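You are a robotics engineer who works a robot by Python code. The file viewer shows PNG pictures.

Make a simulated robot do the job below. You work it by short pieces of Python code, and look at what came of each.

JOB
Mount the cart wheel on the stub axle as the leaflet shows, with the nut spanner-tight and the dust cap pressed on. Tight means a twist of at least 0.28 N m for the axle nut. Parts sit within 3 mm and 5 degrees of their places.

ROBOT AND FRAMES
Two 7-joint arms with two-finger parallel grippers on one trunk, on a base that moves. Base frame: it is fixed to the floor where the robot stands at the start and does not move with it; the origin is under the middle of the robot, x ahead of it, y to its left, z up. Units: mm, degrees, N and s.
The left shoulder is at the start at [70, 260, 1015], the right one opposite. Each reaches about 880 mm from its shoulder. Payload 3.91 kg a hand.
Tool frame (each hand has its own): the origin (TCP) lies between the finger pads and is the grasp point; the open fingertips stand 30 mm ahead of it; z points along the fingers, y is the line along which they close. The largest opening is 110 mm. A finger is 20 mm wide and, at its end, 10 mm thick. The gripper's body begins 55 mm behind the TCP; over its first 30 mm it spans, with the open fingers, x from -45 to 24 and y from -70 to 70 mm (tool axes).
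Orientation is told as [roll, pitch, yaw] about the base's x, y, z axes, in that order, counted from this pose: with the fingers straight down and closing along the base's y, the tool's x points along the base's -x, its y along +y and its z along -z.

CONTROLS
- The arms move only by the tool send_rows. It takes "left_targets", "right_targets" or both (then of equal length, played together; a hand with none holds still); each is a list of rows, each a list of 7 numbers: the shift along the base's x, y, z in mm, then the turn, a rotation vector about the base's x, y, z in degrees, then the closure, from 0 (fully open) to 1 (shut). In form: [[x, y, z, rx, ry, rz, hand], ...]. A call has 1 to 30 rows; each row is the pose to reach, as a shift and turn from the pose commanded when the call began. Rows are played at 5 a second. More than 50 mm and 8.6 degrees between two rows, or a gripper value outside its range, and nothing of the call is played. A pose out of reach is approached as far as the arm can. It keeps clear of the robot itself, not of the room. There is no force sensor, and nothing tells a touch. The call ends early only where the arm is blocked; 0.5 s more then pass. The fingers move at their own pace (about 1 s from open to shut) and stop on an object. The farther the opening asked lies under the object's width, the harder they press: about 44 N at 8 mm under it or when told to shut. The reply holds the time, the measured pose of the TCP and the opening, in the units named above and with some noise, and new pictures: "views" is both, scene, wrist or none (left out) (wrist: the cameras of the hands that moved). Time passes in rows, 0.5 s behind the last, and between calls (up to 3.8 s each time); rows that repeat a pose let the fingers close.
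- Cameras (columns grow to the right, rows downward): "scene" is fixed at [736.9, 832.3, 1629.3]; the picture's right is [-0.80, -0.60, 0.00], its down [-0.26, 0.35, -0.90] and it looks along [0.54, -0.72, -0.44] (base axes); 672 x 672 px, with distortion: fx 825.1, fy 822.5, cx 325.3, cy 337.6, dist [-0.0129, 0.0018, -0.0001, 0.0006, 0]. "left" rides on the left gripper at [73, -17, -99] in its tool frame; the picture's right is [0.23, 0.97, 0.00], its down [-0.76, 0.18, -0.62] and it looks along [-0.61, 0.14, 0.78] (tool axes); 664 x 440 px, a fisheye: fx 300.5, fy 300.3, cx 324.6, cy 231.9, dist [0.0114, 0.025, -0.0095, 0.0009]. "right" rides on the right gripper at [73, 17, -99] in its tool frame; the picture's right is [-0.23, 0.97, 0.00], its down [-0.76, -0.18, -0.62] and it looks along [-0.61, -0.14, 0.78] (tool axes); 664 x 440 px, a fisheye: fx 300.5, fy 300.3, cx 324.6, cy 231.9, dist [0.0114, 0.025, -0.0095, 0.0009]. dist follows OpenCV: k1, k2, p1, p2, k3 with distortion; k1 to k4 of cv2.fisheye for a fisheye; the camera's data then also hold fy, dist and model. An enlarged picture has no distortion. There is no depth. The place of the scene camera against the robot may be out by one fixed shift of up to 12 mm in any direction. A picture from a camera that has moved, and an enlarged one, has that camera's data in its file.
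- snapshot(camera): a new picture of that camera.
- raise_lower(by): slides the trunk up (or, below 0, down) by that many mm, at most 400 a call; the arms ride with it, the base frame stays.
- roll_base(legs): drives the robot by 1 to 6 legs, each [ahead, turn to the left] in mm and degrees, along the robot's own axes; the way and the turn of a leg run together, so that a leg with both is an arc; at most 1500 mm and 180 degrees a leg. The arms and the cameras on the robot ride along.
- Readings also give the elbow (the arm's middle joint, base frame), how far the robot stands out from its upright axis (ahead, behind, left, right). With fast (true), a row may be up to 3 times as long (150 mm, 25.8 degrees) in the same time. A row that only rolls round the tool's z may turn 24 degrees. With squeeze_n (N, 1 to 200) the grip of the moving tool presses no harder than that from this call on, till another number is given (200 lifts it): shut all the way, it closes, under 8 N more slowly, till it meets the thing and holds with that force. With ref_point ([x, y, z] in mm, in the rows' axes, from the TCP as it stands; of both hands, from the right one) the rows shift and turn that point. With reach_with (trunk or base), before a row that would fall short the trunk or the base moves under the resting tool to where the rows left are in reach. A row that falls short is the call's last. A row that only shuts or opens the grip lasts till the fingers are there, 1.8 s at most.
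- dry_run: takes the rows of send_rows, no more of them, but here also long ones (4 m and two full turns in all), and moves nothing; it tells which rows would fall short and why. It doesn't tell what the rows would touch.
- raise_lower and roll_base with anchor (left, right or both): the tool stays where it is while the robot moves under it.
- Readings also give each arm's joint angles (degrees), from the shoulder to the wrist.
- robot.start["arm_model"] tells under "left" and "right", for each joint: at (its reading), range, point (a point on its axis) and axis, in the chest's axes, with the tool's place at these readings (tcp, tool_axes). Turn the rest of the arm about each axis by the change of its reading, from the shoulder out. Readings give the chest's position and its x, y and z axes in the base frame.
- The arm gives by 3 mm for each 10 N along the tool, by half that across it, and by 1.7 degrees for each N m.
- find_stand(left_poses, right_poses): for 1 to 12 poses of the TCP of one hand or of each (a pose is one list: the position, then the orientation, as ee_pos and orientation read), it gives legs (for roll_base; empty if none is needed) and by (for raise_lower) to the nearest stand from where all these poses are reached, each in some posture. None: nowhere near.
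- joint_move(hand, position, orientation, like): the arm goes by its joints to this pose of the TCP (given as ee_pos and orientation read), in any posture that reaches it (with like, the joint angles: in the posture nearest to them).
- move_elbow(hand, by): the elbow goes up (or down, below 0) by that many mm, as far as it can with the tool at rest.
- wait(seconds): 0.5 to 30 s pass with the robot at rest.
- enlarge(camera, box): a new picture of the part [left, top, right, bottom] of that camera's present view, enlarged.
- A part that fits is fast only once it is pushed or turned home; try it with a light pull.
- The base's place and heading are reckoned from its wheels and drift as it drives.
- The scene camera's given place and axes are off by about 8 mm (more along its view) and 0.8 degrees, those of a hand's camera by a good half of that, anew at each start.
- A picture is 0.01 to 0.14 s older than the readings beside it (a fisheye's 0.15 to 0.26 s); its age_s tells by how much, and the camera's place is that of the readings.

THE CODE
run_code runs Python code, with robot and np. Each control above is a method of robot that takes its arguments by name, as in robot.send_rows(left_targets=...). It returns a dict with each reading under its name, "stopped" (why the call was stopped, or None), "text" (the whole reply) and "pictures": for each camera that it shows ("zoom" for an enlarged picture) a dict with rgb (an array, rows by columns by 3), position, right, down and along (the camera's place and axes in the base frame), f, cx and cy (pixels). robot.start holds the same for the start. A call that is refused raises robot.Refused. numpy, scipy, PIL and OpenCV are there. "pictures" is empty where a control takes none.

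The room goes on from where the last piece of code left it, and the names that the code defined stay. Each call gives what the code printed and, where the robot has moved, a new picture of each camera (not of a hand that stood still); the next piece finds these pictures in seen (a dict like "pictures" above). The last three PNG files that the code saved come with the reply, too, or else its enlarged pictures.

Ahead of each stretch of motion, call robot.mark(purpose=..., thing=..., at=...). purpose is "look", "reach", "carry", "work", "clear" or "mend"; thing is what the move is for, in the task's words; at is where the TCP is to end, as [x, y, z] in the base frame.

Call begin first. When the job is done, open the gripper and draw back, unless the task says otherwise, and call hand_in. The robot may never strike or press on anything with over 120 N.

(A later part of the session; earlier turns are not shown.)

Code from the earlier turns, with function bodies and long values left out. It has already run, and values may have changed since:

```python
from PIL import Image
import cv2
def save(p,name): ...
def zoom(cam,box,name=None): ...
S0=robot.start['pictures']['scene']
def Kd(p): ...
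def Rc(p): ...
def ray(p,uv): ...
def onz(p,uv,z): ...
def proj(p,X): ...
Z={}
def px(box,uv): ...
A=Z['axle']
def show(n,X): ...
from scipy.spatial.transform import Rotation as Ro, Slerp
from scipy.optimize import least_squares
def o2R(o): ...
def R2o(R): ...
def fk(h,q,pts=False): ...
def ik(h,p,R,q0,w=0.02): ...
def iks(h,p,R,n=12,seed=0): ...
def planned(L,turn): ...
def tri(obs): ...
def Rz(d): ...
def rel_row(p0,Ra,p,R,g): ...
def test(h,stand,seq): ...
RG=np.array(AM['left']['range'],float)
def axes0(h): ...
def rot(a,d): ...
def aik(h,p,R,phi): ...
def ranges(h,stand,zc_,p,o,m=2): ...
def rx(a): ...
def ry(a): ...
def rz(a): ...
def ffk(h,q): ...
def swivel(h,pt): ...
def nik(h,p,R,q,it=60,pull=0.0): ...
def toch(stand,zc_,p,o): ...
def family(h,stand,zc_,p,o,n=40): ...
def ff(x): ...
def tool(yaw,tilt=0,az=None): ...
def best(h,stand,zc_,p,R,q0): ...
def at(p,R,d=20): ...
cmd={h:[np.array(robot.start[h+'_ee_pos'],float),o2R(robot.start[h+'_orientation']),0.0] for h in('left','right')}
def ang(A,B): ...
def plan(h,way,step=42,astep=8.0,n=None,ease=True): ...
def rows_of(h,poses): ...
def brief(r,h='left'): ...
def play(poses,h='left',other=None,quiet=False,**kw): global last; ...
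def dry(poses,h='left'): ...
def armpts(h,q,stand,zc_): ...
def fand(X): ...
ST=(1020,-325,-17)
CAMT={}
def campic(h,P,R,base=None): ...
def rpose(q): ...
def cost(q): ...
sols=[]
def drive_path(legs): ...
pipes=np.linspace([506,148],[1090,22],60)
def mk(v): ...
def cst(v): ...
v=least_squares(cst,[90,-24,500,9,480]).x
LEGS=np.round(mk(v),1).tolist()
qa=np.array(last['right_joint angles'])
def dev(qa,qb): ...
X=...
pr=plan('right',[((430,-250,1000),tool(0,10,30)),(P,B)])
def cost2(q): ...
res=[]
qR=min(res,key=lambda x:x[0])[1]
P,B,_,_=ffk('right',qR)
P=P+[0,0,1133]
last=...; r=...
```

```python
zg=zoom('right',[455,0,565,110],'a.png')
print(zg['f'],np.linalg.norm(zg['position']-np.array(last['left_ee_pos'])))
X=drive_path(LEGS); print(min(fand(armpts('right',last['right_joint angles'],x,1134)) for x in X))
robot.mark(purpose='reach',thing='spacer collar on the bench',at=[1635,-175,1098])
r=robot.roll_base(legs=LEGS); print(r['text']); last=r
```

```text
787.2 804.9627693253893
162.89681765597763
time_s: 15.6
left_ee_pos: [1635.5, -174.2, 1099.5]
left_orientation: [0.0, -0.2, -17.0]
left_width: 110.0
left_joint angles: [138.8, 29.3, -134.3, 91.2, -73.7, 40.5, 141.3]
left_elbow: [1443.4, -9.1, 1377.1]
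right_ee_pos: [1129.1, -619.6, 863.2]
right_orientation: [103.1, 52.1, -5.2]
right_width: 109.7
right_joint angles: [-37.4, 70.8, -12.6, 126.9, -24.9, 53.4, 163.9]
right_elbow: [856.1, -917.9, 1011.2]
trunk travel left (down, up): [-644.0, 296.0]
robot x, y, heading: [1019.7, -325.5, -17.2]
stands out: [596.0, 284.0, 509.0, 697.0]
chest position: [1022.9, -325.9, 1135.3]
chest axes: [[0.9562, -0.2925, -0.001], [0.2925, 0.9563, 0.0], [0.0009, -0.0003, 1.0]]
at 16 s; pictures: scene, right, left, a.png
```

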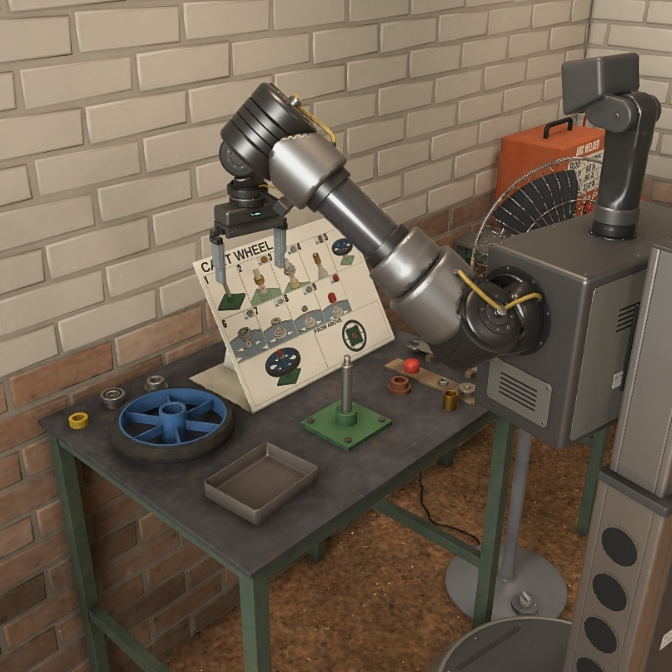

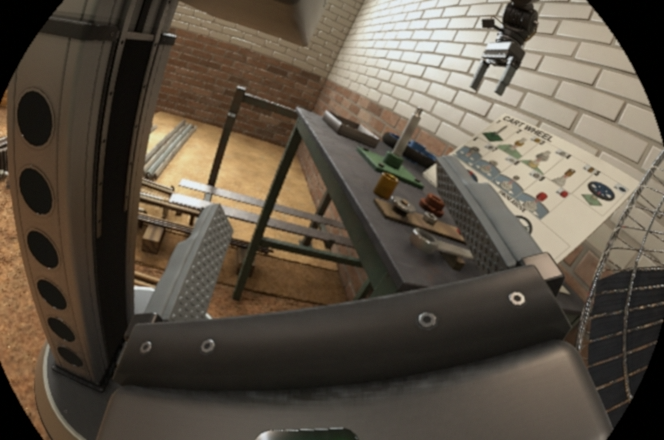

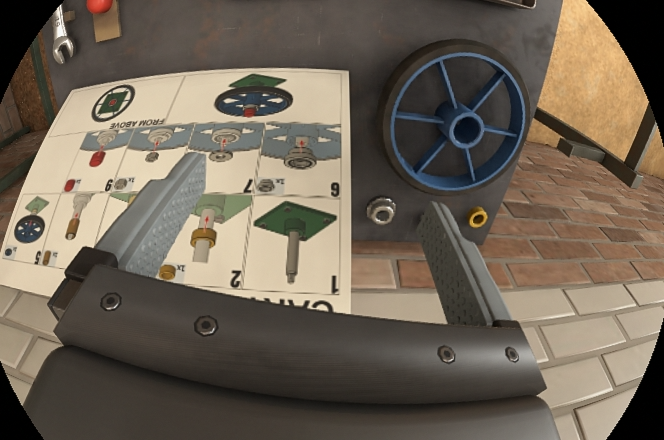

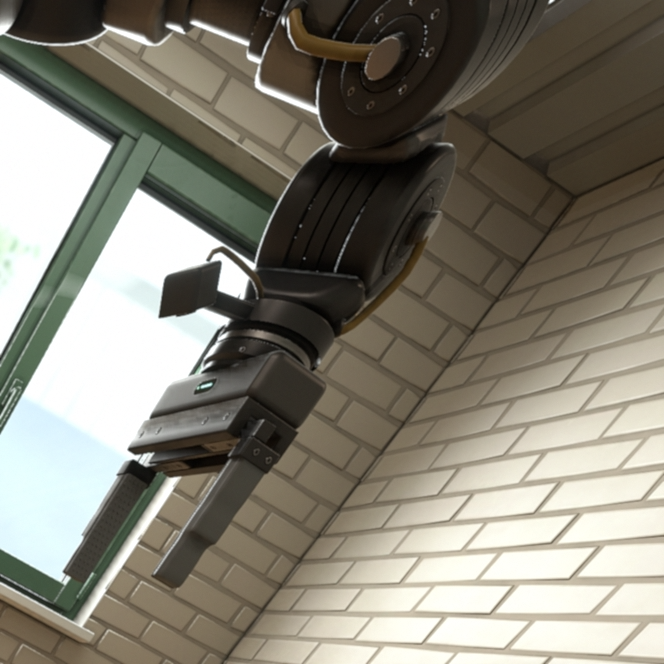

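```python
r1=last; V1={}
V1['far']=zoom('left',[355,140,505,290],'a.png')
V1['wheel']=zoom('left',[375,30,545,200],'b.png')
V1['top']=zoom('left',[20,0,300,120],'c.png')
for k,v in V1.items(): print(k,v['rgb'].shape,v['f'],v['cx'],v['cy'])
```

```text
far (664, 664, 3) 1105.0 -112.2 407.1
wheel (664, 664, 3) 732.8 -124.6 732.6
top (664, 664, 3) 322.5 691.5 691.5
at 16 s; pictures: a.png, b.png, c.png
```

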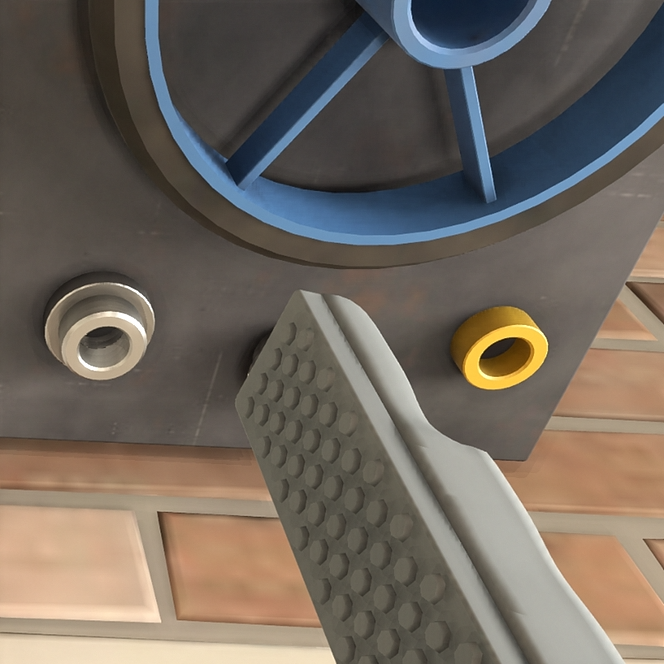

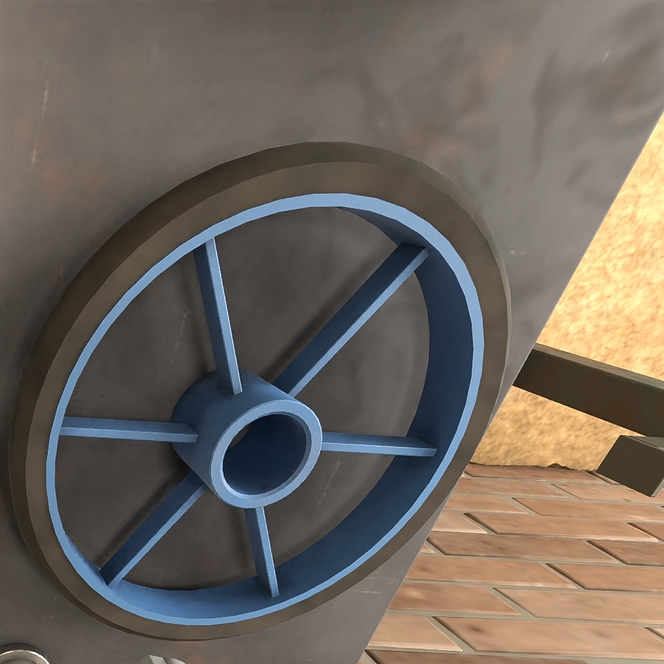

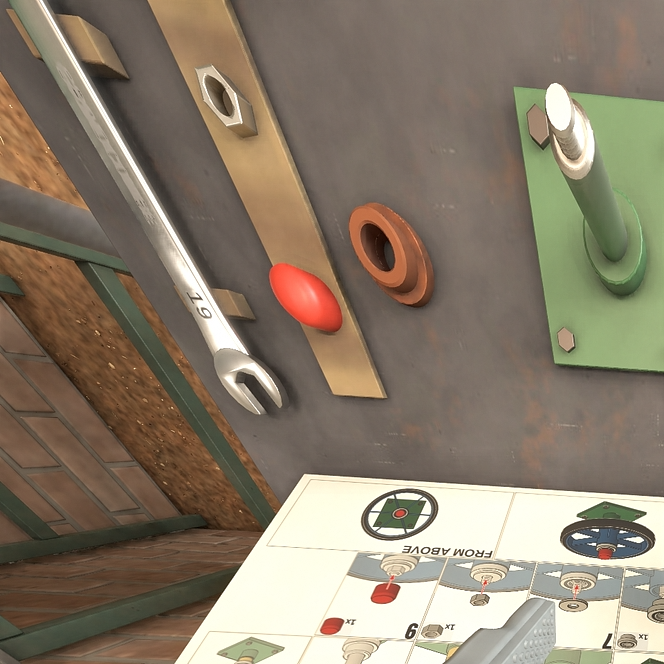

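```python
V1['sg']=zoom('scene',[195,180,307,292],'a.png')
V1['rg']=zoom('right',[455,10,545,100],'b.png')
V1['ra']=zoom('right',[345,95,465,215],'c.png')
```

```text
at 16 s; pictures: a.png, b.png, c.png
```

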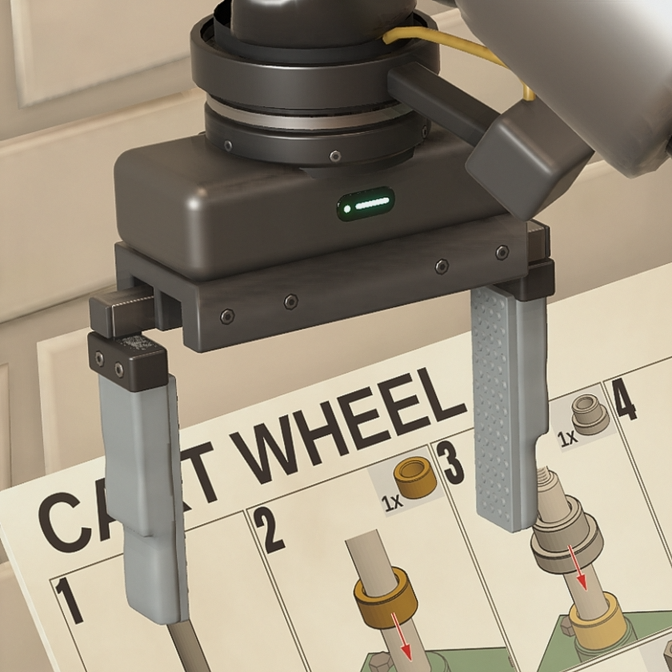

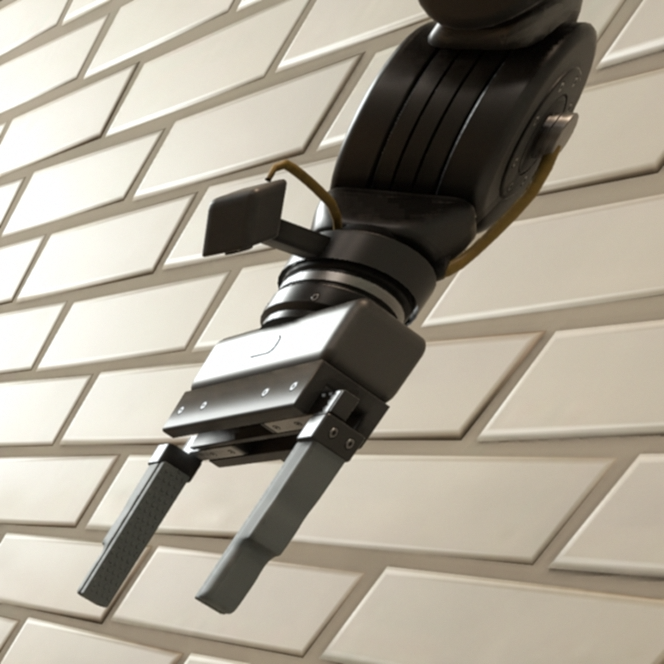

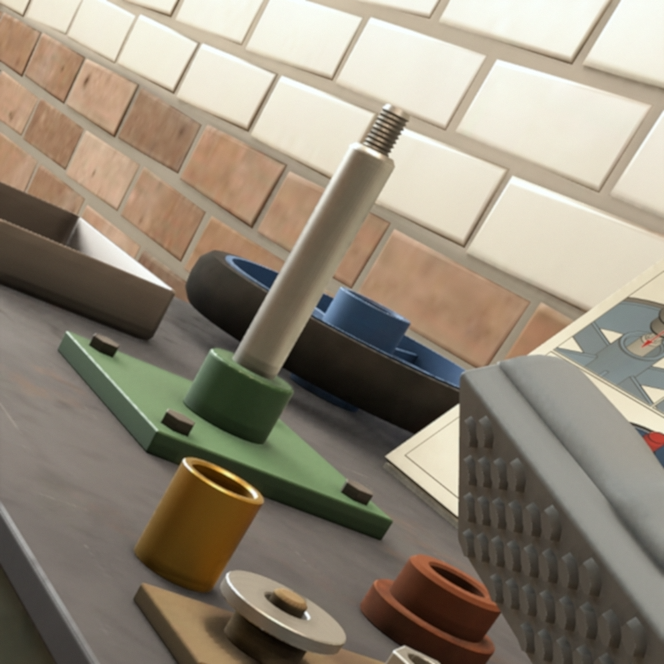

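```python
def pose_of(r,h='left'): return np.array(r[h+'_ee_pos'],float),o2R(r[h+'_orientation'])
# exact nominal hand-camera mount from the picture data
Pt,Rt=pose_of(r1); pl_=V1['far']; print(Rt.T@(pl_['position']-Pt),(Rt.T@Rc(pl_)).T.round(3))
Pt2,Rt2=pose_of(r1,'right'); print(Rt2.T@(V1['ra']['position']-Pt2))
print(V1['far']['position'],V1['top']['position'],seen['left']['position'],V1['ra']['position'],seen['right']['position'])
V1['fing']=zoom('left',[90,140,240,340],'a.png'); V1['fing2']=zoom('left',[400,190,540,370],'b.png'); V1['full']=seen['left']
V1['rs']=zoom('right',[360,165,480,275],'c.png')
for n,o in dict(collar=[(Z['back'],(110,433)),(V1['far'],(505,357))],inner=[(Z['back'],(570,208)),(V1['far'],(103,346))],hub=[(Z['wheel'],(333,241)),(V1['wheel'],(266,454))],tip=[(A,(342,66)),(V1['top'],(558,105)),(V1['ra'],(397,109))],nut=[(Z['small'],(380,329)),(V1['top'],(218,95))]).items(): print(n,tri(o))
```

```text
[ 71.55322395 -16.22964414 -98.45036716] [[ 0.228  0.974  0.001]
 [-0.761  0.179 -0.623]
 [-0.607  0.142  0.782]]
[ 73.56045458  17.27244505 -98.97015794]
[1562.  -168.7 1197.7] [1562.  -168.7 1197.7] [1562.  -168.7 1197.7] [1070.6 -715.   917.8] [1070.6 -715.   917.8]
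collar (array([1853.51395935,   69.18150151,  836.24357928]), [9.67, 9.67])
inner (array([1827.93093918,  -97.87388798,  849.29559419]), [10.14, 10.14])
hub (array([1682.35382661,   -5.7691136 ,  882.41214139]), [8.19, 8.19])
tip (array([1462.89436384, -214.35835322,  956.61097205]), [13.95, 3.44, 14.03])
nut (array([1392.90835068, -430.56206957,  847.23643572]), [5.36, 5.36])
at 16 s; pictures: a.png, b.png, c.png
```

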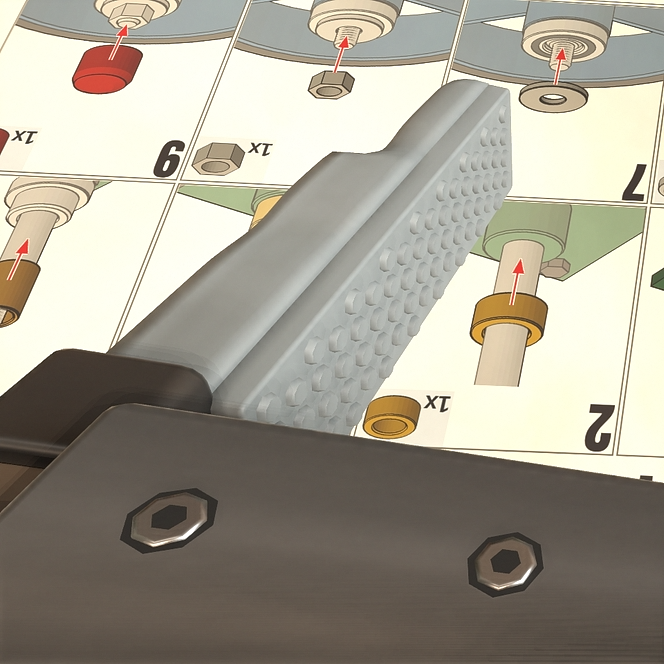

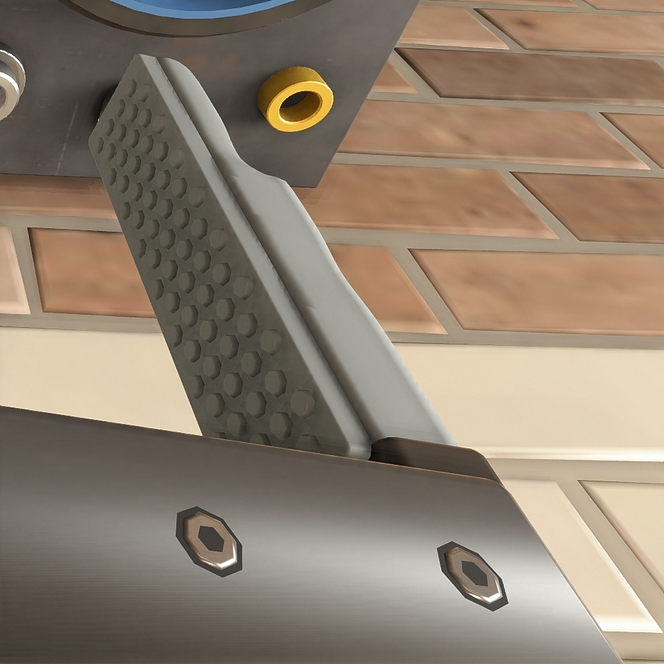

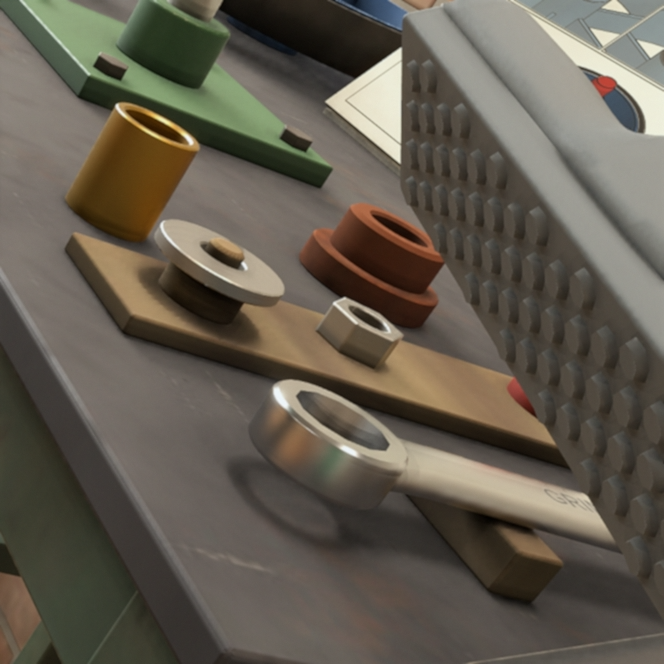

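```python
MT=np.array([73,-17,-99.])
_r=np.array([17,73,0.]);_r/=np.linalg.norm(_r); _a=Rt.T@Rc(pl_)[:,2]
MR=(CAMT['left'][1]+Rt.T@Rc(pl_))/2; u_,s_,v_=np.linalg.svd(MR); MR=u_@v_
def toolpose(p):
    R=Rc(p)@MR.T; return np.array(p['position'])-R@MT,R
def rv(x): return cv2.Rodrigues(np.radians(np.array(x,float)))[0]
def adj(p,*xs):
    q=dict(p); o=np.array(p['position'],float); R=Rc(p)
    for x in xs: o=o+R@x[:3]; R=R@rv(x[3:6])
    q['position']=o; q['right'],q['down'],q['along']=R.T; return q
OB=[] # (point name, picture, camera key, uv, sigma px)
def ob(n,*l):
    for p,k,uv in l: OB.append((n,p,k,np.array(uv,float),1.5 if p['rgb'].shape[0]!=440 and p['f']!=825.1 else 0.8))
B_,W_,S_=Z['back'],Z['wheel'],Z['small']; Lf,Lw,Lt=V1['far'],V1['wheel'],V1['top']; Ra_,Rs_=V1['ra'],V1['rs']
ob('collar',(B_,'S',(110,433)),(Lf,'L1',(505,357)))
ob('inner',(B_,'S',(570,208)),(Lf,'L1',(103,346)))
ob('hub',(W_,'S',(333,241)),(Lw,'L1',(266,454)),(Ra_,'R',(375,305)))
ob('tip',(A,'S',(342,64)),(Lt,'L1',(558,105)),(Ra_,'R',(397,109)))
ob('nut',(S_,'S',(380,329)),(Lt,'L1',(218,95)),(Rs_,'R',(368,319)))
ob('bush',(S_,'S',(119,329)),(Lt,'L1',(376,244)),(Rs_,'R',(398,229)))
ob('plFR',(Lt,'L1',(555,364)),(Ra_,'R',(392,520)))
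ob('plNR',(A,'S',(611,453)),(Lt,'L1',(514,87)),(Ra_,'R',(157,431)))
ob('plNL',(A,'S',(354,614)),(Ra_,'R',(67,331)))
ob('sleeve',(S_,'S',(423,410)),(Ra_,'R',(222,481)))
ob('peg',(S_,'S',(525,368)),(Rs_,'R',(228,246)))
ob('bdNL',(S_,'S',(561,468)),(Rs_,'R',(75,234)))
ob('bdNR',(S_,'S',(635,421)),(Rs_,'R',(131,315)))
ob('bdFL',(S_,'S',(29,243)),(Lt,'L1',(384,396)))
ob('bdFR',(S_,'S',(109,198)),(Lt,'L1',(333,394)))
ob('ring',(Z['corner'],'S',(333,262)),(Rs_,'R',(342,420)))
ob('tabBL',(S0,'S',(39.5,421)),(Lf,'L1',(527,461)))
ob('spoke1',(W_,'S',(531,194)),(Lw,'L1',(62,422)))
GP={'s1':(0,1),'s2':(1,1),'s3':(1,-1),'s4':(0,-1)}
sg,rg_,f1,f2=V1['sg'],V1['rg'],V1['fing'],V1['fing2']
GOB=[('s1',sg,'S',(227,317)),('s2',sg,'S',(290,302)),('s3',sg,'S',(441,267)),('s4',sg,'S',(502,252)),('s1',rg_,'R',(181,410)),('s2',rg_,'R',(203,406)),('s3',rg_,'R',(265,392)),('s4',rg_,'R',(293,386)),
('s4',f1,'L1',(169,517)),('s3',f1,'L1',(504,562)),('s2',f2,'L1',(211,539)),('s1',f2,'L1',(474,573)),
((10,-55,30),f1,'L1',(510,86)),((-10,-55,30),f1,'L1',(513,190)),((10,55,30),f2,'L1',(137,52)),((-10,55,30),f2,'L1',(88,144)),
((-10,-55,30),sg,'S',(477,517)),((10,-55,30),sg,'S',(513,534)),((10,55,30),sg,'S',(188,619)),((10,55,30),rg_,'R',(77,594)),((-10,55,30),rg_,'R',(104,608)),((10,-55,30),rg_,'R',(195,598))]
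TP1=toolpose(Lf)
def BA(verbose=True):
    global CAL,PTS,SCR
    names=sorted(set(o[0] for o in OB)); views=sorted(set(o[2] for o in OB if o[2][0]=='L'))
    X0=[PTS[n] if 'PTS' in globals() and n in PTS else tri([(o[1],o[3]) for o in OB if o[0]==n])[0] for n in names]
    def unpack(x):
        c={'S':x[0:6],'R':x[6:12],'H':x[12:18]}; k=22
        for v in views: c[v]=x[k:k+6]; k+=6
        return c,x[18:22],dict(zip(names,x[k:].reshape(-1,3)))
    def cam(c,p,k): return adj(p,c[k]) if k in 'SR' else adj(p,c[k],c['H'])
    def f(x):
        c,s,P=unpack(x); r=[]
        for n,p,k,uv,sg_ in OB: r+=list((proj(cam(c,p,k),P[n])-uv)/sg_)
        for n,p,k,uv in GOB:
            loc=np.array([s[0],s[2+GP[n][0]]*GP[n][1],s[1]]) if n in GP else np.array(n,float)
            cc=adj(p,c['H']) if k=='L1' else cam(c,p,k)
            r+=list((proj(cc,TP1[0]+TP1[1]@loc)-uv)/((3 if k=='L1' else 1.2) if n in GP else (4 if k=='L1' else 2.5)))
        r+=list(c['S']/[25,25,25,1,1,1])+list(c['R']/[4,4,4,.6,.6,.6])+list(c['H']/[3,3,3,.45,.45,.45])
        for v in views: r+=list(c[v]/[.4,.4,.4,.05,.05,.05])
        return np.array(r)
    x0=np.r_[np.zeros(18),24,-62,55,30,np.zeros(6*len(views)),np.ravel(X0)]
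    s=least_squares(f,x0,loss='soft_l1',f_scale=2); CAL,SCR,PTS=unpack(s.x)
    if verbose:
        r=f(s.x); print('rms',np.sqrt(np.mean(r**2)).round(2)); 
        for k,v in CAL.items(): print(k,v.round(2))
        print('screws',SCR.round(1))
        for i,o in enumerate(OB):
            if np.abs(r[2*i:2*i+2]).max()>2: print('  res',o[0],o[2],(r[2*i:2*i+2]*o[4]).round(1))
        print('grip res',r[2*len(OB):2*len(OB)+2*len(GOB)].round(1))
        for n in names: print(n,PTS[n].round(1))
BA()
```

```text
rms 0.53
S [ 9.4   2.23  7.26 -0.9  -0.09  0.07]
R [ 1.19 -3.32  4.87  0.12  0.13  0.16]
H [ 2.92 -3.31  5.48 -0.02 -0.06 -0.33]
L1 [-0.09  0.27 -0.08 -0.01 -0.   -0.01]
screws [ 23.5 -63.5  45.5  25. ]
grip res [-0.3 -0.2  0.2 -0.1  0.4 -0.5 -0.2  0.2 -0.5  0.4  0.  -0.3 -0.2  0.3
 -0.1  0.2  0.1 -0.   0.1 -0.3  0.   0.1 -0.   0.3  0.6 -0.   0.4 -0.6
 -0.3 -0.6 -0.7 -0.7 -1.  -1.6 -0.6 -0.2  1.   0.6  2.1 -0.1  1.3  0.1
 -1.  -0.2]
bdFL [1520.9 -439.   806.3]
bdFR [1516.8 -483.9  805.7]
bdNL [1305.5 -415.7  806.2]
bdNR [1300.3 -456.6  805.8]
bush [1448.2 -380.   824.3]
collar [1852.1   72.4  816.9]
hub [1680.8   -2.4  860.8]
inner [1830.9  -97.   824.7]
nut [1386.8 -443.3  816.1]
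peg [1332.1 -439.   823. ]
plFR [1511.3 -278.9  810.6]
plNL [1406.7 -149.9  810.5]
plNR [1393.3 -266.1  810.2]
ring [1311.4 -517.1  821.5]
sleeve [1338.5 -382.7  831.2]
spoke1 [1667.6  -89.   842.7]
tabBL [1924.   108.4  802.5]
tip [1458.4 -214.4  945.7]
at 16 s; pictures: none, as the robot has not moved
```

```python
cmd['left']=[TP1[0].copy(),TP1[1].copy(),0.0]; print(TP1[0],R2o(TP1[1]))
def G(w): return 1-w/110.
def azv(az): return np.array([np.cos(np.radians(az)),np.sin(np.radians(az)),0])
Rg=tool(-180,30); Pg=np.array([1852,72,834.])-azv(0)*10
pre=Pg+[-15,0,70]
pl=plan('left',[((1690,-60,1090),tool(-75,10,-5)),((1780,45,1010),tool(-140,24,0)),(pre,Rg,G(64))])
t=dry(pl)
if 'every row' in t:
    robot.mark(purpose='reach',thing='spacer collar',at=Pg.tolist()); r=play(pl,views='both')
    tp=toolpose(r['pictures']['left']); print('cam-derived',tp[0]-cmd['left'][0],np.degrees(Ro.from_matrix(tp[1]@cmd['left'][1].T).as_rotvec()))
```

```text
[1637.14806696 -173.9443694  1098.9869582 ] [ -0.0190751   -0.22904349 -17.00865459]
dry 22 rows: every row is in reach
t 20.3 stopped None | pos [1824.3, 73.8, 903.7] ori [-0.1, 29.7, 179.6] w 64.1 
 q [107.1, 56.5, -125.0, 66.0, -48.2, 2.5, -59.8] elbow [1467.2, 127.6, 1187.1] chest [1022.0, -325.1, 1134.8]
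 meas-cmd [-2.7  1.8 -0.3] [ 0.09  0.3  -0.35]
cam-derived [-1.05063385  1.98697291  0.49449066] [ 0.14282329  0.2965404  -0.33480307]
at 20 s; pictures: scene, left
```

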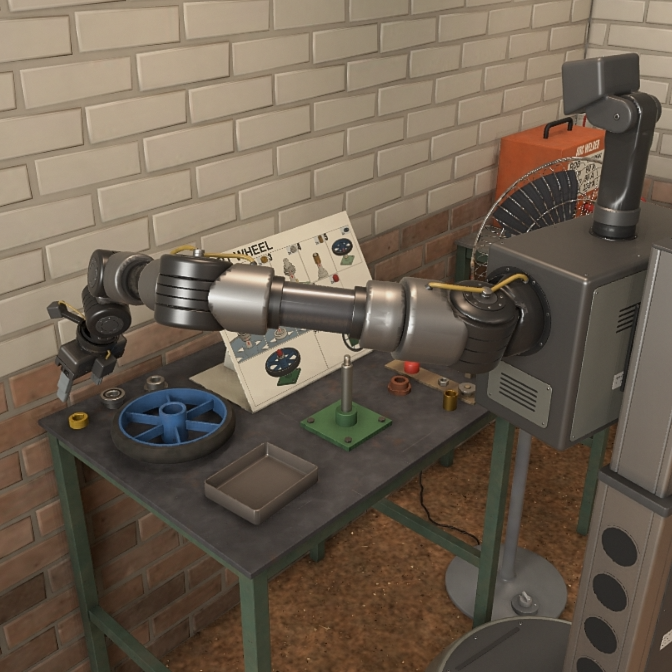

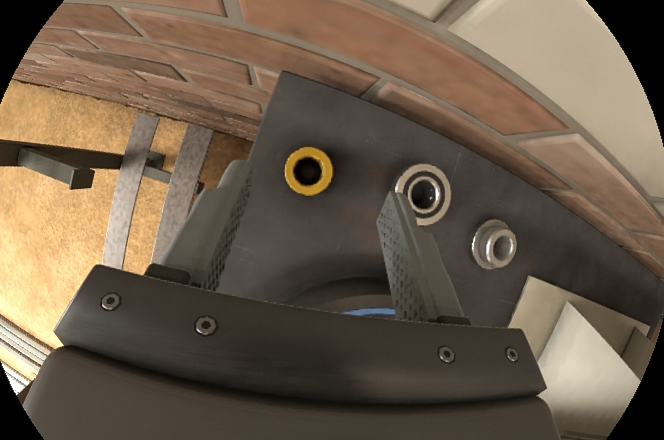

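```python
V2={}
V2['collar']=zoom('left',[253,116,365,228],'a.png'); V2['bear']=zoom('left',[385,145,535,295],'b.png'); V2['sg']=zoom('scene',[35,320,147,432],'c.png'); V2['full']=robot.snapshot(camera='left')['pictures']['left']
for k in('collar','bear','full'): 
    tp=toolpose(V2[k]); print(tp[0].round(2),R2o(tp[1]).round(2),V2[k]['age_s'])
print(toolpose(r['pictures']['left'])[0],toolpose(seen['left'])[0])
c=adj(V2['collar'],CAL['H']); print(proj(c,PTS['collar']), proj(adj(V2['bear'],CAL['H']),PTS['inner']))
```

```text
[1825.95   73.99  904.49] [-1.6000e-01  2.9700e+01  1.7958e+02] 0.221
[1825.95   73.99  904.49] [-1.6000e-01  2.9700e+01  1.7958e+02] 0.221
[1825.95   73.99  904.49] [-1.6000e-01  2.9700e+01  1.7958e+02] 0.221
[1825.94936615   73.98697291  904.49449066] [1825.94936615   73.98697291  904.49449066]
[378.83970571 361.67277209] [513.6269803  442.80797494]
at 20 s; pictures: a.png, b.png, c.png
```

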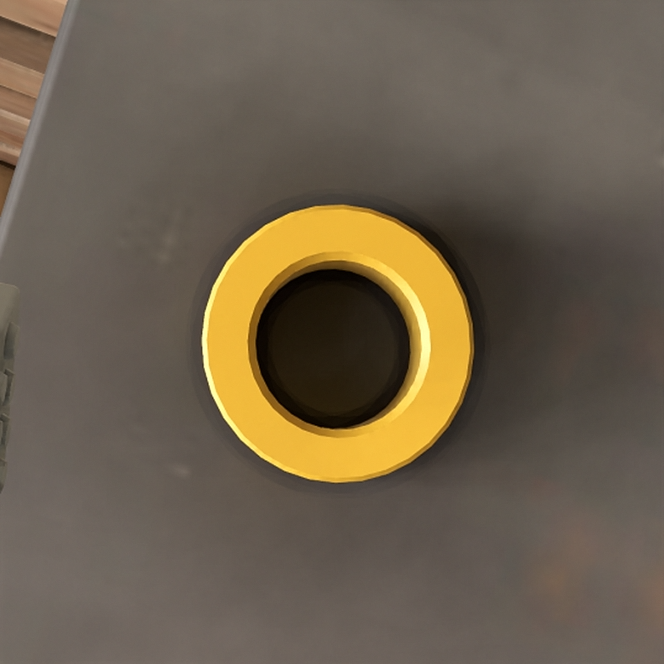

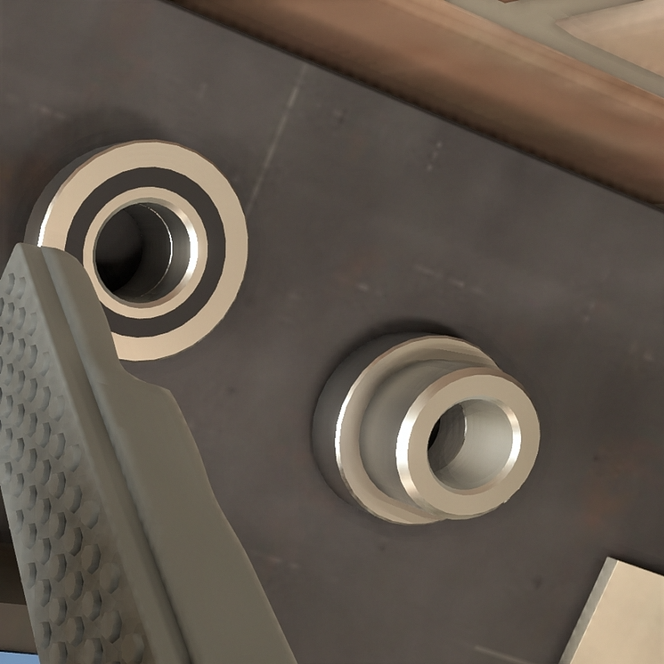

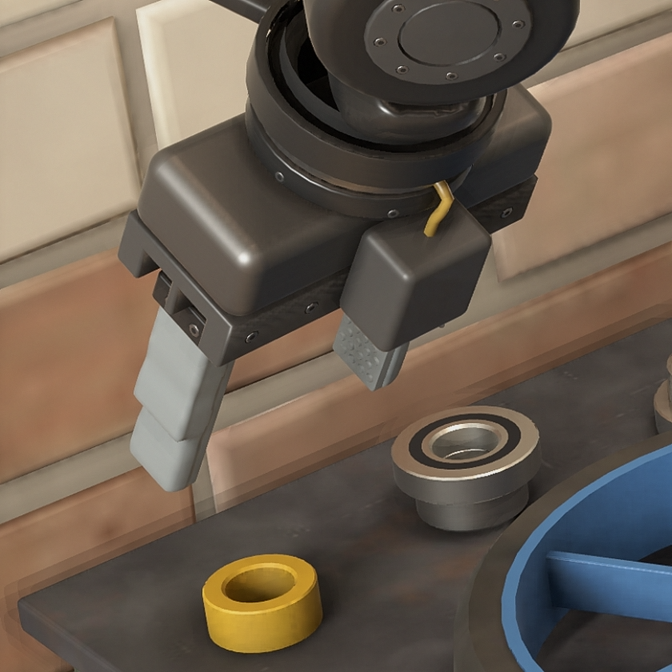

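```python
LV={'L1':Lf,'L2':V2['collar']}
GO=[(n,p,k,'L1',uv) for n,p,k,uv in GOB]
GP={'s1':(0,1,1),'s2':(1,1,1),'s3':(1,-1,1),'s4':(0,-1,1),'b1':(0,1,-1),'b2':(1,1,-1),'b3':(1,-1,-1),'b4':(0,-1,-1)}
GO+=[('b4',V2['sg'],'S','L2',(251,338)),('b3',V2['sg'],'S','L2',(311,308)),('b1',V2['sg'],'S','L2',(507,212))]
ob('collar',(V2['collar'],'L2',(338.5,344)),(V2['sg'],'S',(260,581)))
ob('inner',(V2['bear'],'L2',(474,447)))
ob('outer',(V2['bear'],'L2',(146,251)),(B_,'S',(315,294)))
ob('tabBL',(V2['full'],'L2',(282,71)))
ob('lfoot',(V2['bear'],'L2',(609,558)),(W_,'S',(415,89)))
def BA(verbose=True,vs=(.7,.1),tipsig=1):
    global CAL,PTS,SCR
    names=sorted(set(o[0] for o in OB)); views=sorted(LV)
    X0=[PTS[n] if n in PTS else tri([(o[1],o[3]) for o in OB if o[0]==n])[0] for n in names]
    def unpack(x):
        c={'S':x[0:6],'R':x[6:12],'H':x[12:18]}; k=25
        for v in views: c[v]=x[k:k+6]; k+=6
        return c,x[18:25],dict(zip(names,x[k:].reshape(-1,3)))
    def f(x):
        c,s,P=unpack(x); r=[]; cache={}
        def cam(p,k):
            if id(p) not in cache: cache[id(p)]=adj(p,c[k]) if k in 'SR' else adj(p,c[k],c['H'])
            return cache[id(p)]
        T={v:toolpose(adj(LV[v],c[v])) for v in views}
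        for n,p,k,uv,sg_ in OB: r+=list((proj(cam(p,k),P[n])-uv)/sg_)
        for n,p,k,v,uv in GO:
            loc=np.array([s[0]*GP[n][2],s[2+GP[n][0]]*GP[n][1],s[1]]) if n in GP else np.sign(n)*(np.abs(n)+s[4:7])
            r+=list((proj(cam(p,k),T[v][0]+T[v][1]@loc)-uv)/((3 if k[0]=='L' else 1.2) if n in GP else (3 if k[0]=='L' else 2.5)))
        r+=list(c['S']/[25,25,25,1,1,1])+list(c['R']/[4,4,4,.6,.6,.6])+list(c['H']/[3,3,3,.45,.45,.45])+list(s[4:7]/tipsig)
        for v in views: r+=list(c[v]/np.repeat(vs,3))
        return np.array(r)
    x0=np.r_[CAL['S'],CAL['R'],CAL['H'],SCR[:4],0,0,0,np.zeros(6*len(views)),np.ravel(X0)]
    s=least_squares(f,x0,loss='soft_l1',f_scale=2,max_nfev=25); CAL,SCR,PTS=unpack(s.x)
    if verbose:
        r=f(s.x); print('rms',np.sqrt(np.mean(r**2)).round(2)); 
        for k,v in CAL.items(): print(k,v.round(2))
        print('screws',SCR.round(1))
        for i,o in enumerate(OB):
            if np.abs(r[2*i:2*i+2]).max()>2: print('  res',o[0],o[2],(r[2*i:2*i+2]*o[4]).round(1))
        print('grip res',r[2*len(OB):2*len(OB)+2*len(GO)].round(1))
        print({n:PTS[n].round(1).tolist() for n in names})
BA()
```

```text
rms 0.92
S [14.05 -2.98 -0.95 -1.1  -0.27  0.15]
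R [-0.69 -0.91  2.73  0.32  0.14  0.1 ]
H [ 2.67 -2.76  2.28 -0.18  0.22 -0.48]
L1 [ 0.59 -0.22  0.67  0.04 -0.04  0.11]
L2 [ 0.48  0.21 -1.84 -0.04  0.3  -0.12]
screws [ 24.7 -66.3  45.8  25.2   0.2   1.   -1.6]
  res inner S [ 3.1 -1.6]
  res tabBL S [-0.4 -1.9]
  res lfoot L2 [-9.1  1.2]
  res lfoot S [-5.   5.1]
grip res [-0.6 -0.   0.  -0.1  0.7 -0.9  0.3 -0.3 -0.5  0.5  0.  -0.3 -0.3 -0.1
 -0.2 -0.3  0.3 -0.1  0.9 -0.3  0.4  0.1 -0.4  0.3 -0.6 -0.  -0.8 -0.7
 -0.9  0.1 -1.6 -0.1 -0.3 -1.7  0.1 -0.2 -0.3  1.4  2.1  0.7  1.3  1.
 -0.6  0.5  0.1 -0.2 -0.2  0.2 -0.1 -0.5]
{'bdFL': [1520.9, -439.0, 805.1], 'bdFR': [1516.9, -484.2, 804.2], 'bdNL': [1304.2, -415.9, 805.1], 'bdNR': [1299.1, -456.9, 804.5], 'bush': [1447.6, -379.7, 823.6], 'collar': [1852.8, 75.7, 818.2], 'hub': [1680.2, 0.2, 862.0], 'inner': [1829.0, -93.7, 827.1], 'lfoot': [1805.5, -156.4, 806.8], 'nut': [1386.1, -443.4, 815.0], 'outer': [1855.1, -8.1, 826.5], 'peg': [1331.0, -439.2, 822.0], 'plFR': [1510.8, -278.0, 810.3], 'plNL': [1405.4, -148.7, 810.5], 'plNR': [1392.1, -265.4, 809.7], 'ring': [1310.3, -517.7, 820.2], 'sleeve': [1337.2, -382.6, 830.5], 'spoke1': [1667.2, -86.7, 843.5], 'tabBL': [1923.9, 111.4, 805.1], 'tip': [1457.2, -213.6, 946.3]}
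at 20 s; pictures: none, as the robot has not moved
```

```python
def relto(X,v):
    T=toolpose(adj(LV[v],CAL[v])); Tn=toolpose(LV[v]); return Tn[0]+Tn[1]@(T[1].T@(X-T[0]))
for vs,ts in(((3,.4),1),((3,.4),.3),((.3,.05),1)):
    BA(vs=vs,tipsig=ts); print('>>> collar in arm frame at L2',relto(PTS['collar'],'L2').round(1),relto(PTS['inner'],'L2').round(1),relto(PTS['outer'],'L2').round(1))
```

```text
rms 0.58
S [11.5   1.35 -3.56 -0.95 -0.14  0.13]
R [-1.95 -0.5   0.82  0.19  0.16  0.17]
H [ 2.86 -3.33  3.33 -0.16  0.05 -0.45]
L1 [-0.21  0.12  0.42  0.06 -0.04  0.14]
L2 [ 0.72 -0.35 -0.66 -0.05  0.73 -0.44]
screws [ 24.3 -65.   45.9  25.3   0.1   1.   -0.5]
grip res [-0.7 -0.1 -0.  -0.1  0.6 -0.6  0.2  0.1 -0.5  0.4  0.  -0.4 -0.3  0.1
 -0.1 -0.1  0.1 -0.3  0.5 -0.4  0.1  0.2 -0.2  0.5 -0.2  0.  -0.4 -0.9
 -0.2 -0.  -0.8 -0.3 -0.4 -1.6 -0.  -0.2 -0.1  1.   2.1  0.3  1.3  0.6
 -0.7  0.2  0.7  0.4  0.2  0.5 -0.8 -1.5]
{'bdFL': [1520.1, -440.6, 804.4], 'bdFR': [1515.9, -485.8, 803.7], 'bdNL': [1303.1, -417.2, 804.2], 'bdNR': [1297.8, -458.4, 803.8], 'bush': [1446.8, -381.2, 822.7], 'collar': [1853.9, 74.5, 816.1], 'hub': [1680.9, -0.9, 860.1], 'inner': [1830.8, -95.7, 824.8], 'lfoot': [1808.3, -162.4, 803.7], 'nut': [1385.0, -444.9, 814.2], 'outer': [1856.4, -9.6, 824.1], 'peg': [1329.8, -440.6, 821.2], 'plFR': [1510.3, -279.4, 809.0], 'plNL': [1404.9, -149.5, 809.0], 'plNR': [1391.5, -266.5, 808.5], 'ring': [1309.0, -519.3, 819.6], 'sleeve': [1336.3, -384.0, 829.5], 'spoke1': [1667.7, -88.1, 841.7], 'tabBL': [1925.3, 110.2, 802.4], 'tip': [1456.9, -214.6, 945.2]}
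>>> collar in arm frame at L2 [1853.1   77.3  815.3] [1828.4  -92.7  822. ] [1854.8   -6.9  822.3]
rms 0.6
S [10.75  1.14  2.13 -0.98 -0.13  0.1 ]
R [-0.83 -1.4   3.03  0.16  0.15  0.19]
H [ 2.79 -3.66  4.45 -0.15  0.07 -0.46]
L1 [-0.18 -0.    0.63  0.09 -0.07  0.15]
L2 [ 1.49  0.88 -0.52 -0.02  0.73 -0.45]
screws [ 24.1 -64.   45.7  25.1   0.    0.5  -0.1]
grip res [-0.7 -0.1  0.  -0.1  0.6 -0.6  0.2  0.1 -0.5  0.5  0.  -0.3 -0.3  0.1
 -0.1 -0.   0.  -0.3  0.5 -0.4  0.2  0.2 -0.2  0.5  0.1  0.1 -0.1 -0.9
 -0.5 -0.1 -1.1 -0.4 -0.5 -1.6 -0.3 -0.3  0.3  0.7  2.2  0.1  1.4  0.4
 -0.8  0.   0.8  0.4  0.1  0.4 -1.  -1.5]
{'bdFL': [1520.4, -439.7, 804.6], 'bdFR': [1516.3, -484.7, 803.9], 'bdNL': [1304.2, -416.4, 804.5], 'bdNR': [1299.0, -457.4, 804.1], 'bush': [1447.4, -380.6, 822.8], 'collar': [1853.1, 73.5, 816.0], 'hub': [1680.7, -1.7, 859.9], 'inner': [1830.1, -96.1, 824.5], 'lfoot': [1807.8, -162.6, 803.5], 'nut': [1385.9, -444.0, 814.4], 'outer': [1855.6, -10.3, 824.0], 'peg': [1330.9, -439.7, 821.4], 'plFR': [1510.7, -279.1, 809.1], 'plNL': [1405.7, -149.7, 809.2], 'plNR': [1392.3, -266.3, 808.7], 'ring': [1310.1, -518.1, 819.8], 'sleeve': [1337.3, -383.2, 829.7], 'spoke1': [1667.5, -88.5, 841.6], 'tabBL': [1924.2, 109.1, 802.2], 'tip': [1457.6, -214.5, 944.8]}
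>>> collar in arm frame at L2 [1853.2   77.3  815. ] [1828.7  -92.2  821.6] [1855.    -6.6  822. ]
rms 0.71
S [ 13.03  -8.63 -10.02  -1.36  -0.17   0.  ]
R [-3.49  1.57 -1.5   0.35  0.06  0.28]
H [ 2.65 -2.75  2.97  0.08  0.18 -0.39]
L1 [ 0.01 -0.05  0.08  0.01 -0.    0.04]
L2 [ 0.02  0.01 -0.1  -0.01  0.05 -0.03]
screws [ 24.  -65.4  46.   25.3   0.1   1.2  -0.3]
  res inner L1 [ 4.8 -3.1]
  res tabBL S [-0.6 -1.8]
  res lfoot S [-1.4  5.5]
grip res [-0.5  0.3  0.1  0.2  0.5 -0.7  0.  -0.2 -0.6  0.6 -0.  -0.3 -0.3 -0.
 -0.1 -0.3  0.1 -0.   0.6 -0.2  0.3  0.1 -0.3  0.3 -0.5 -0.  -0.7 -0.9
 -0.6 -0.1 -1.1 -0.4 -0.4 -2.  -0.1 -0.5  0.   1.2  2.1  0.4  1.3  0.6
 -0.5  0.1  0.2 -0.5 -0.   0.1  0.3 -0.1]
{'bdFL': [1519.1, -441.6, 801.9], 'bdFR': [1515.0, -487.1, 801.1], 'bdNL': [1301.0, -418.1, 803.2], 'bdNR': [1295.7, -459.5, 802.6], 'bush': [1445.3, -381.7, 821.3], 'collar': [1853.5, 76.9, 814.6], 'hub': [1679.8, 0.8, 859.5], 'inner': [1829.1, -92.8, 823.5], 'lfoot': [1805.9, -159.0, 801.6], 'nut': [1383.3, -445.8, 812.9], 'outer': [1855.3, -7.3, 822.8], 'peg': [1327.9, -441.6, 820.0], 'plFR': [1509.0, -279.2, 807.8], 'plNL': [1402.9, -149.1, 808.5], 'plNR': [1389.6, -266.6, 807.7], 'ring': [1307.0, -520.5, 818.2], 'sleeve': [1334.3, -384.7, 828.6], 'spoke1': [1666.7, -86.7, 840.6], 'tabBL': [1925.5, 112.8, 800.8], 'tip': [1455.7, -214.5, 945.0]}
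>>> collar in arm frame at L2 [1853.5   77.1  814.5] [1829.   -92.6  823.2] [1855.2   -7.1  822.6]
at 20 s; pictures: none, as the robot has not moved
```

```python
BA(verbose=False,vs=(2,.3),tipsig=.6); print(CAL['H'].round(2))
def now():
    p=robot.snapshot(camera='left')['pictures']['left']; return toolpose(p)
def aim(P,R=None,T=None):
    """command that brings the reported tool to P,R, given the present tracking error"""
    T=T or now(); eR=T[1]@cmd['left'][1].T
    return np.array(P,float)-(T[0]-cmd['left'][0]), (cmd['left'][1] if R is None else eR.T@R)
Pg,Rg=aim([1843.3,77.2,833.5],tool(-180,30))
pl=plan('left',[(Pg+[-1,0,25],Rg),(Pg,Rg)],step=25)
robot.mark(purpose='reach',thing='spacer collar',at=Pg.round().tolist())
r=play(pl+[(Pg,Rg,G(64)),(Pg,Rg,1.0)],views='both'); T=now(); print(T[0],R2o(T[1]))
V3={'collar':zoom('left',[265,130,395,260],'a.png'),'sg':zoom('scene',[30,345,142,457],'b.png')}
```

```text
[ 2.8  -3.45  3.71 -0.13  0.07 -0.45]
t 22.5 stopped None | pos [1842.8, 76.1, 831.7] ori [0.2, 30.3, -179.6] w 0.1 
 q [95.5, 52.9, -123.8, 57.2, -38.8, 4.2, -60.0] elbow [1488.5, 104.2, 1143.2] chest [1022.2, -325.1, 1134.7]
 meas-cmd [-1.55  0.89 -1.31] [-0.03 -0.   -0.04]
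[1843.90501178   77.78338711  832.61141153] [   0.18780785   30.43472058 -179.58594392]
at 23 s; pictures: scene, left, a.png, b.png
```

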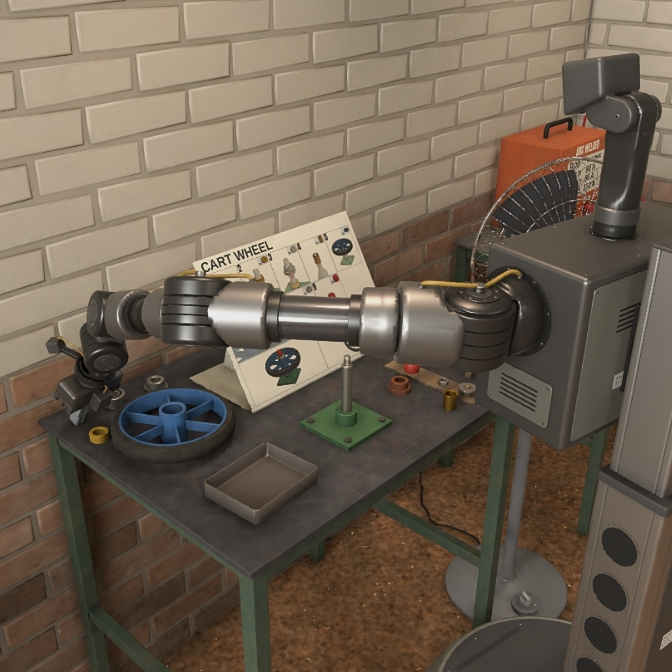

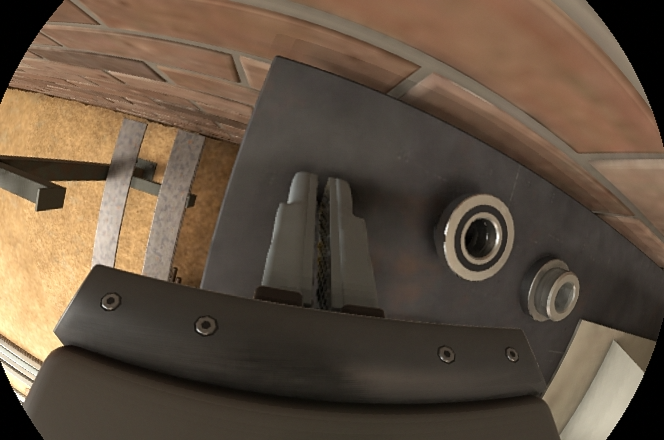

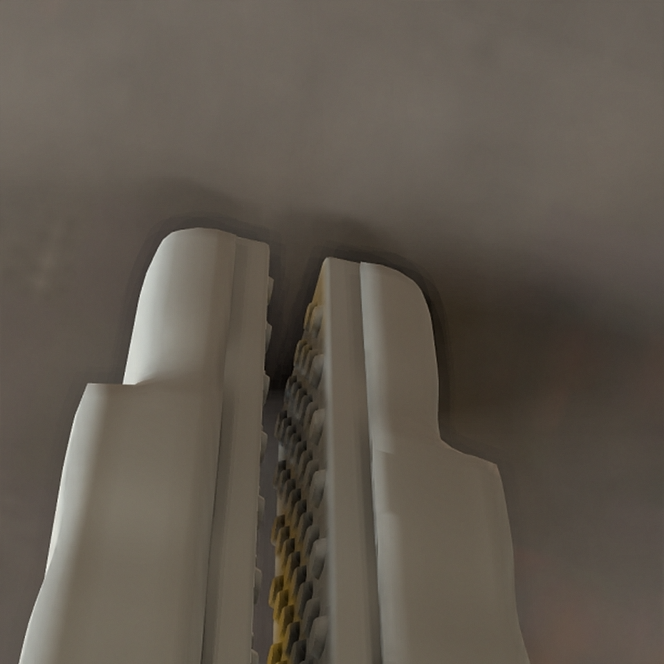

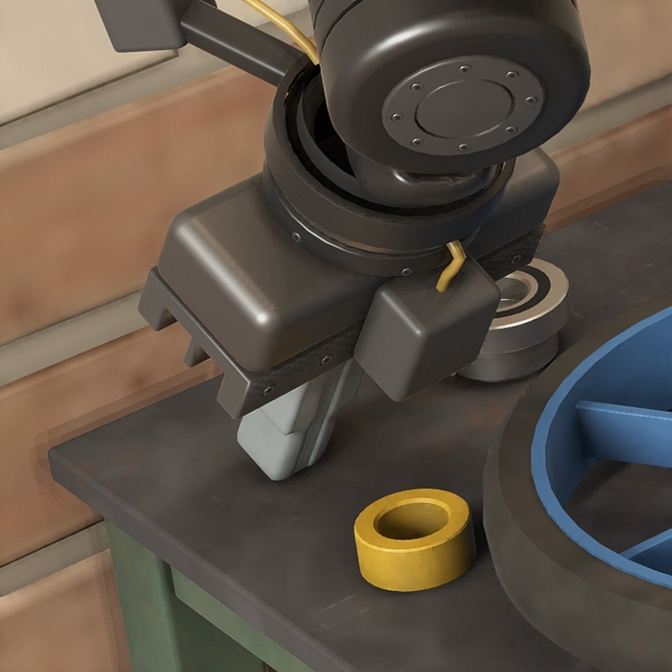

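```python
V3['bear']=zoom('left',[425,180,585,340]); V3['full']=robot.snapshot(camera='left')['pictures']['left']
def circ(c,r,n=72,axis=(0,0,1)):
    a=np.array(axis,float); a/=np.linalg.norm(a); u=np.cross(a,[0,1,0.]) if abs(a[1])<.9 else np.cross(a,[1,0,0.]); u/=np.linalg.norm(u); v=np.cross(a,u); t=np.linspace(0,2*np.pi,n,endpoint=False)
    return np.array(c)+r*(np.cos(t)[:,None]*u+np.sin(t)[:,None]*v)
def draw(p,cam,curves,name,col=(0,255,0),closed=True):
    im=np.ascontiguousarray(p['rgb']).astype(np.uint8).copy()
    for i,c in enumerate(curves):
        uv=np.atleast_2d(proj(cam,c))
        if len(uv)==1: cv2.drawMarker(im,tuple(int(round(x)) for x in uv[0]),(255,0,255),cv2.MARKER_CROSS,10,1)
        else: cv2.polylines(im,[np.round(uv*16).astype(np.int32)],closed,col,1,cv2.LINE_AA,4)
    Image.fromarray(im).save(name); return im
def pads(T,w): return [np.array([T[0]+T[1]@[x,s*w/2,z] for x,z in((10,-40),(10,30),(-10,30),(-10,-40))]) for s in(1,-1)]
T3=toolpose(V3['collar']); oc=np.array([1853.3,77.2,815])
draw(V3['collar'],adj(V3['collar'],CAL['H']),[circ(oc,17),circ(oc-[0,0,15],17),oc]+pads(T3,3),'a.png')
cs=adj(V3['sg'],CAL['S']); d=PTS['collar']-oc
draw(V3['sg'],cs,[circ(oc+d,17),circ(oc+d-[0,0,15],17),oc+d]+pads((T3[0]+d,T3[1]),3),'b.png')
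draw(V3['bear'],adj(V3['bear'],CAL['H']),[circ([1855,-6.9,822.4],21),circ([1828.6,-92.6,822.3],16)],'c.png')
print('new collar',onz(cs,(412,514),PTS['collar'][2])-d)
```

```text
new collar [1787.34516648   84.43036407  815.        ]
at 23 s; pictures: a.png, b.png, c.png
```

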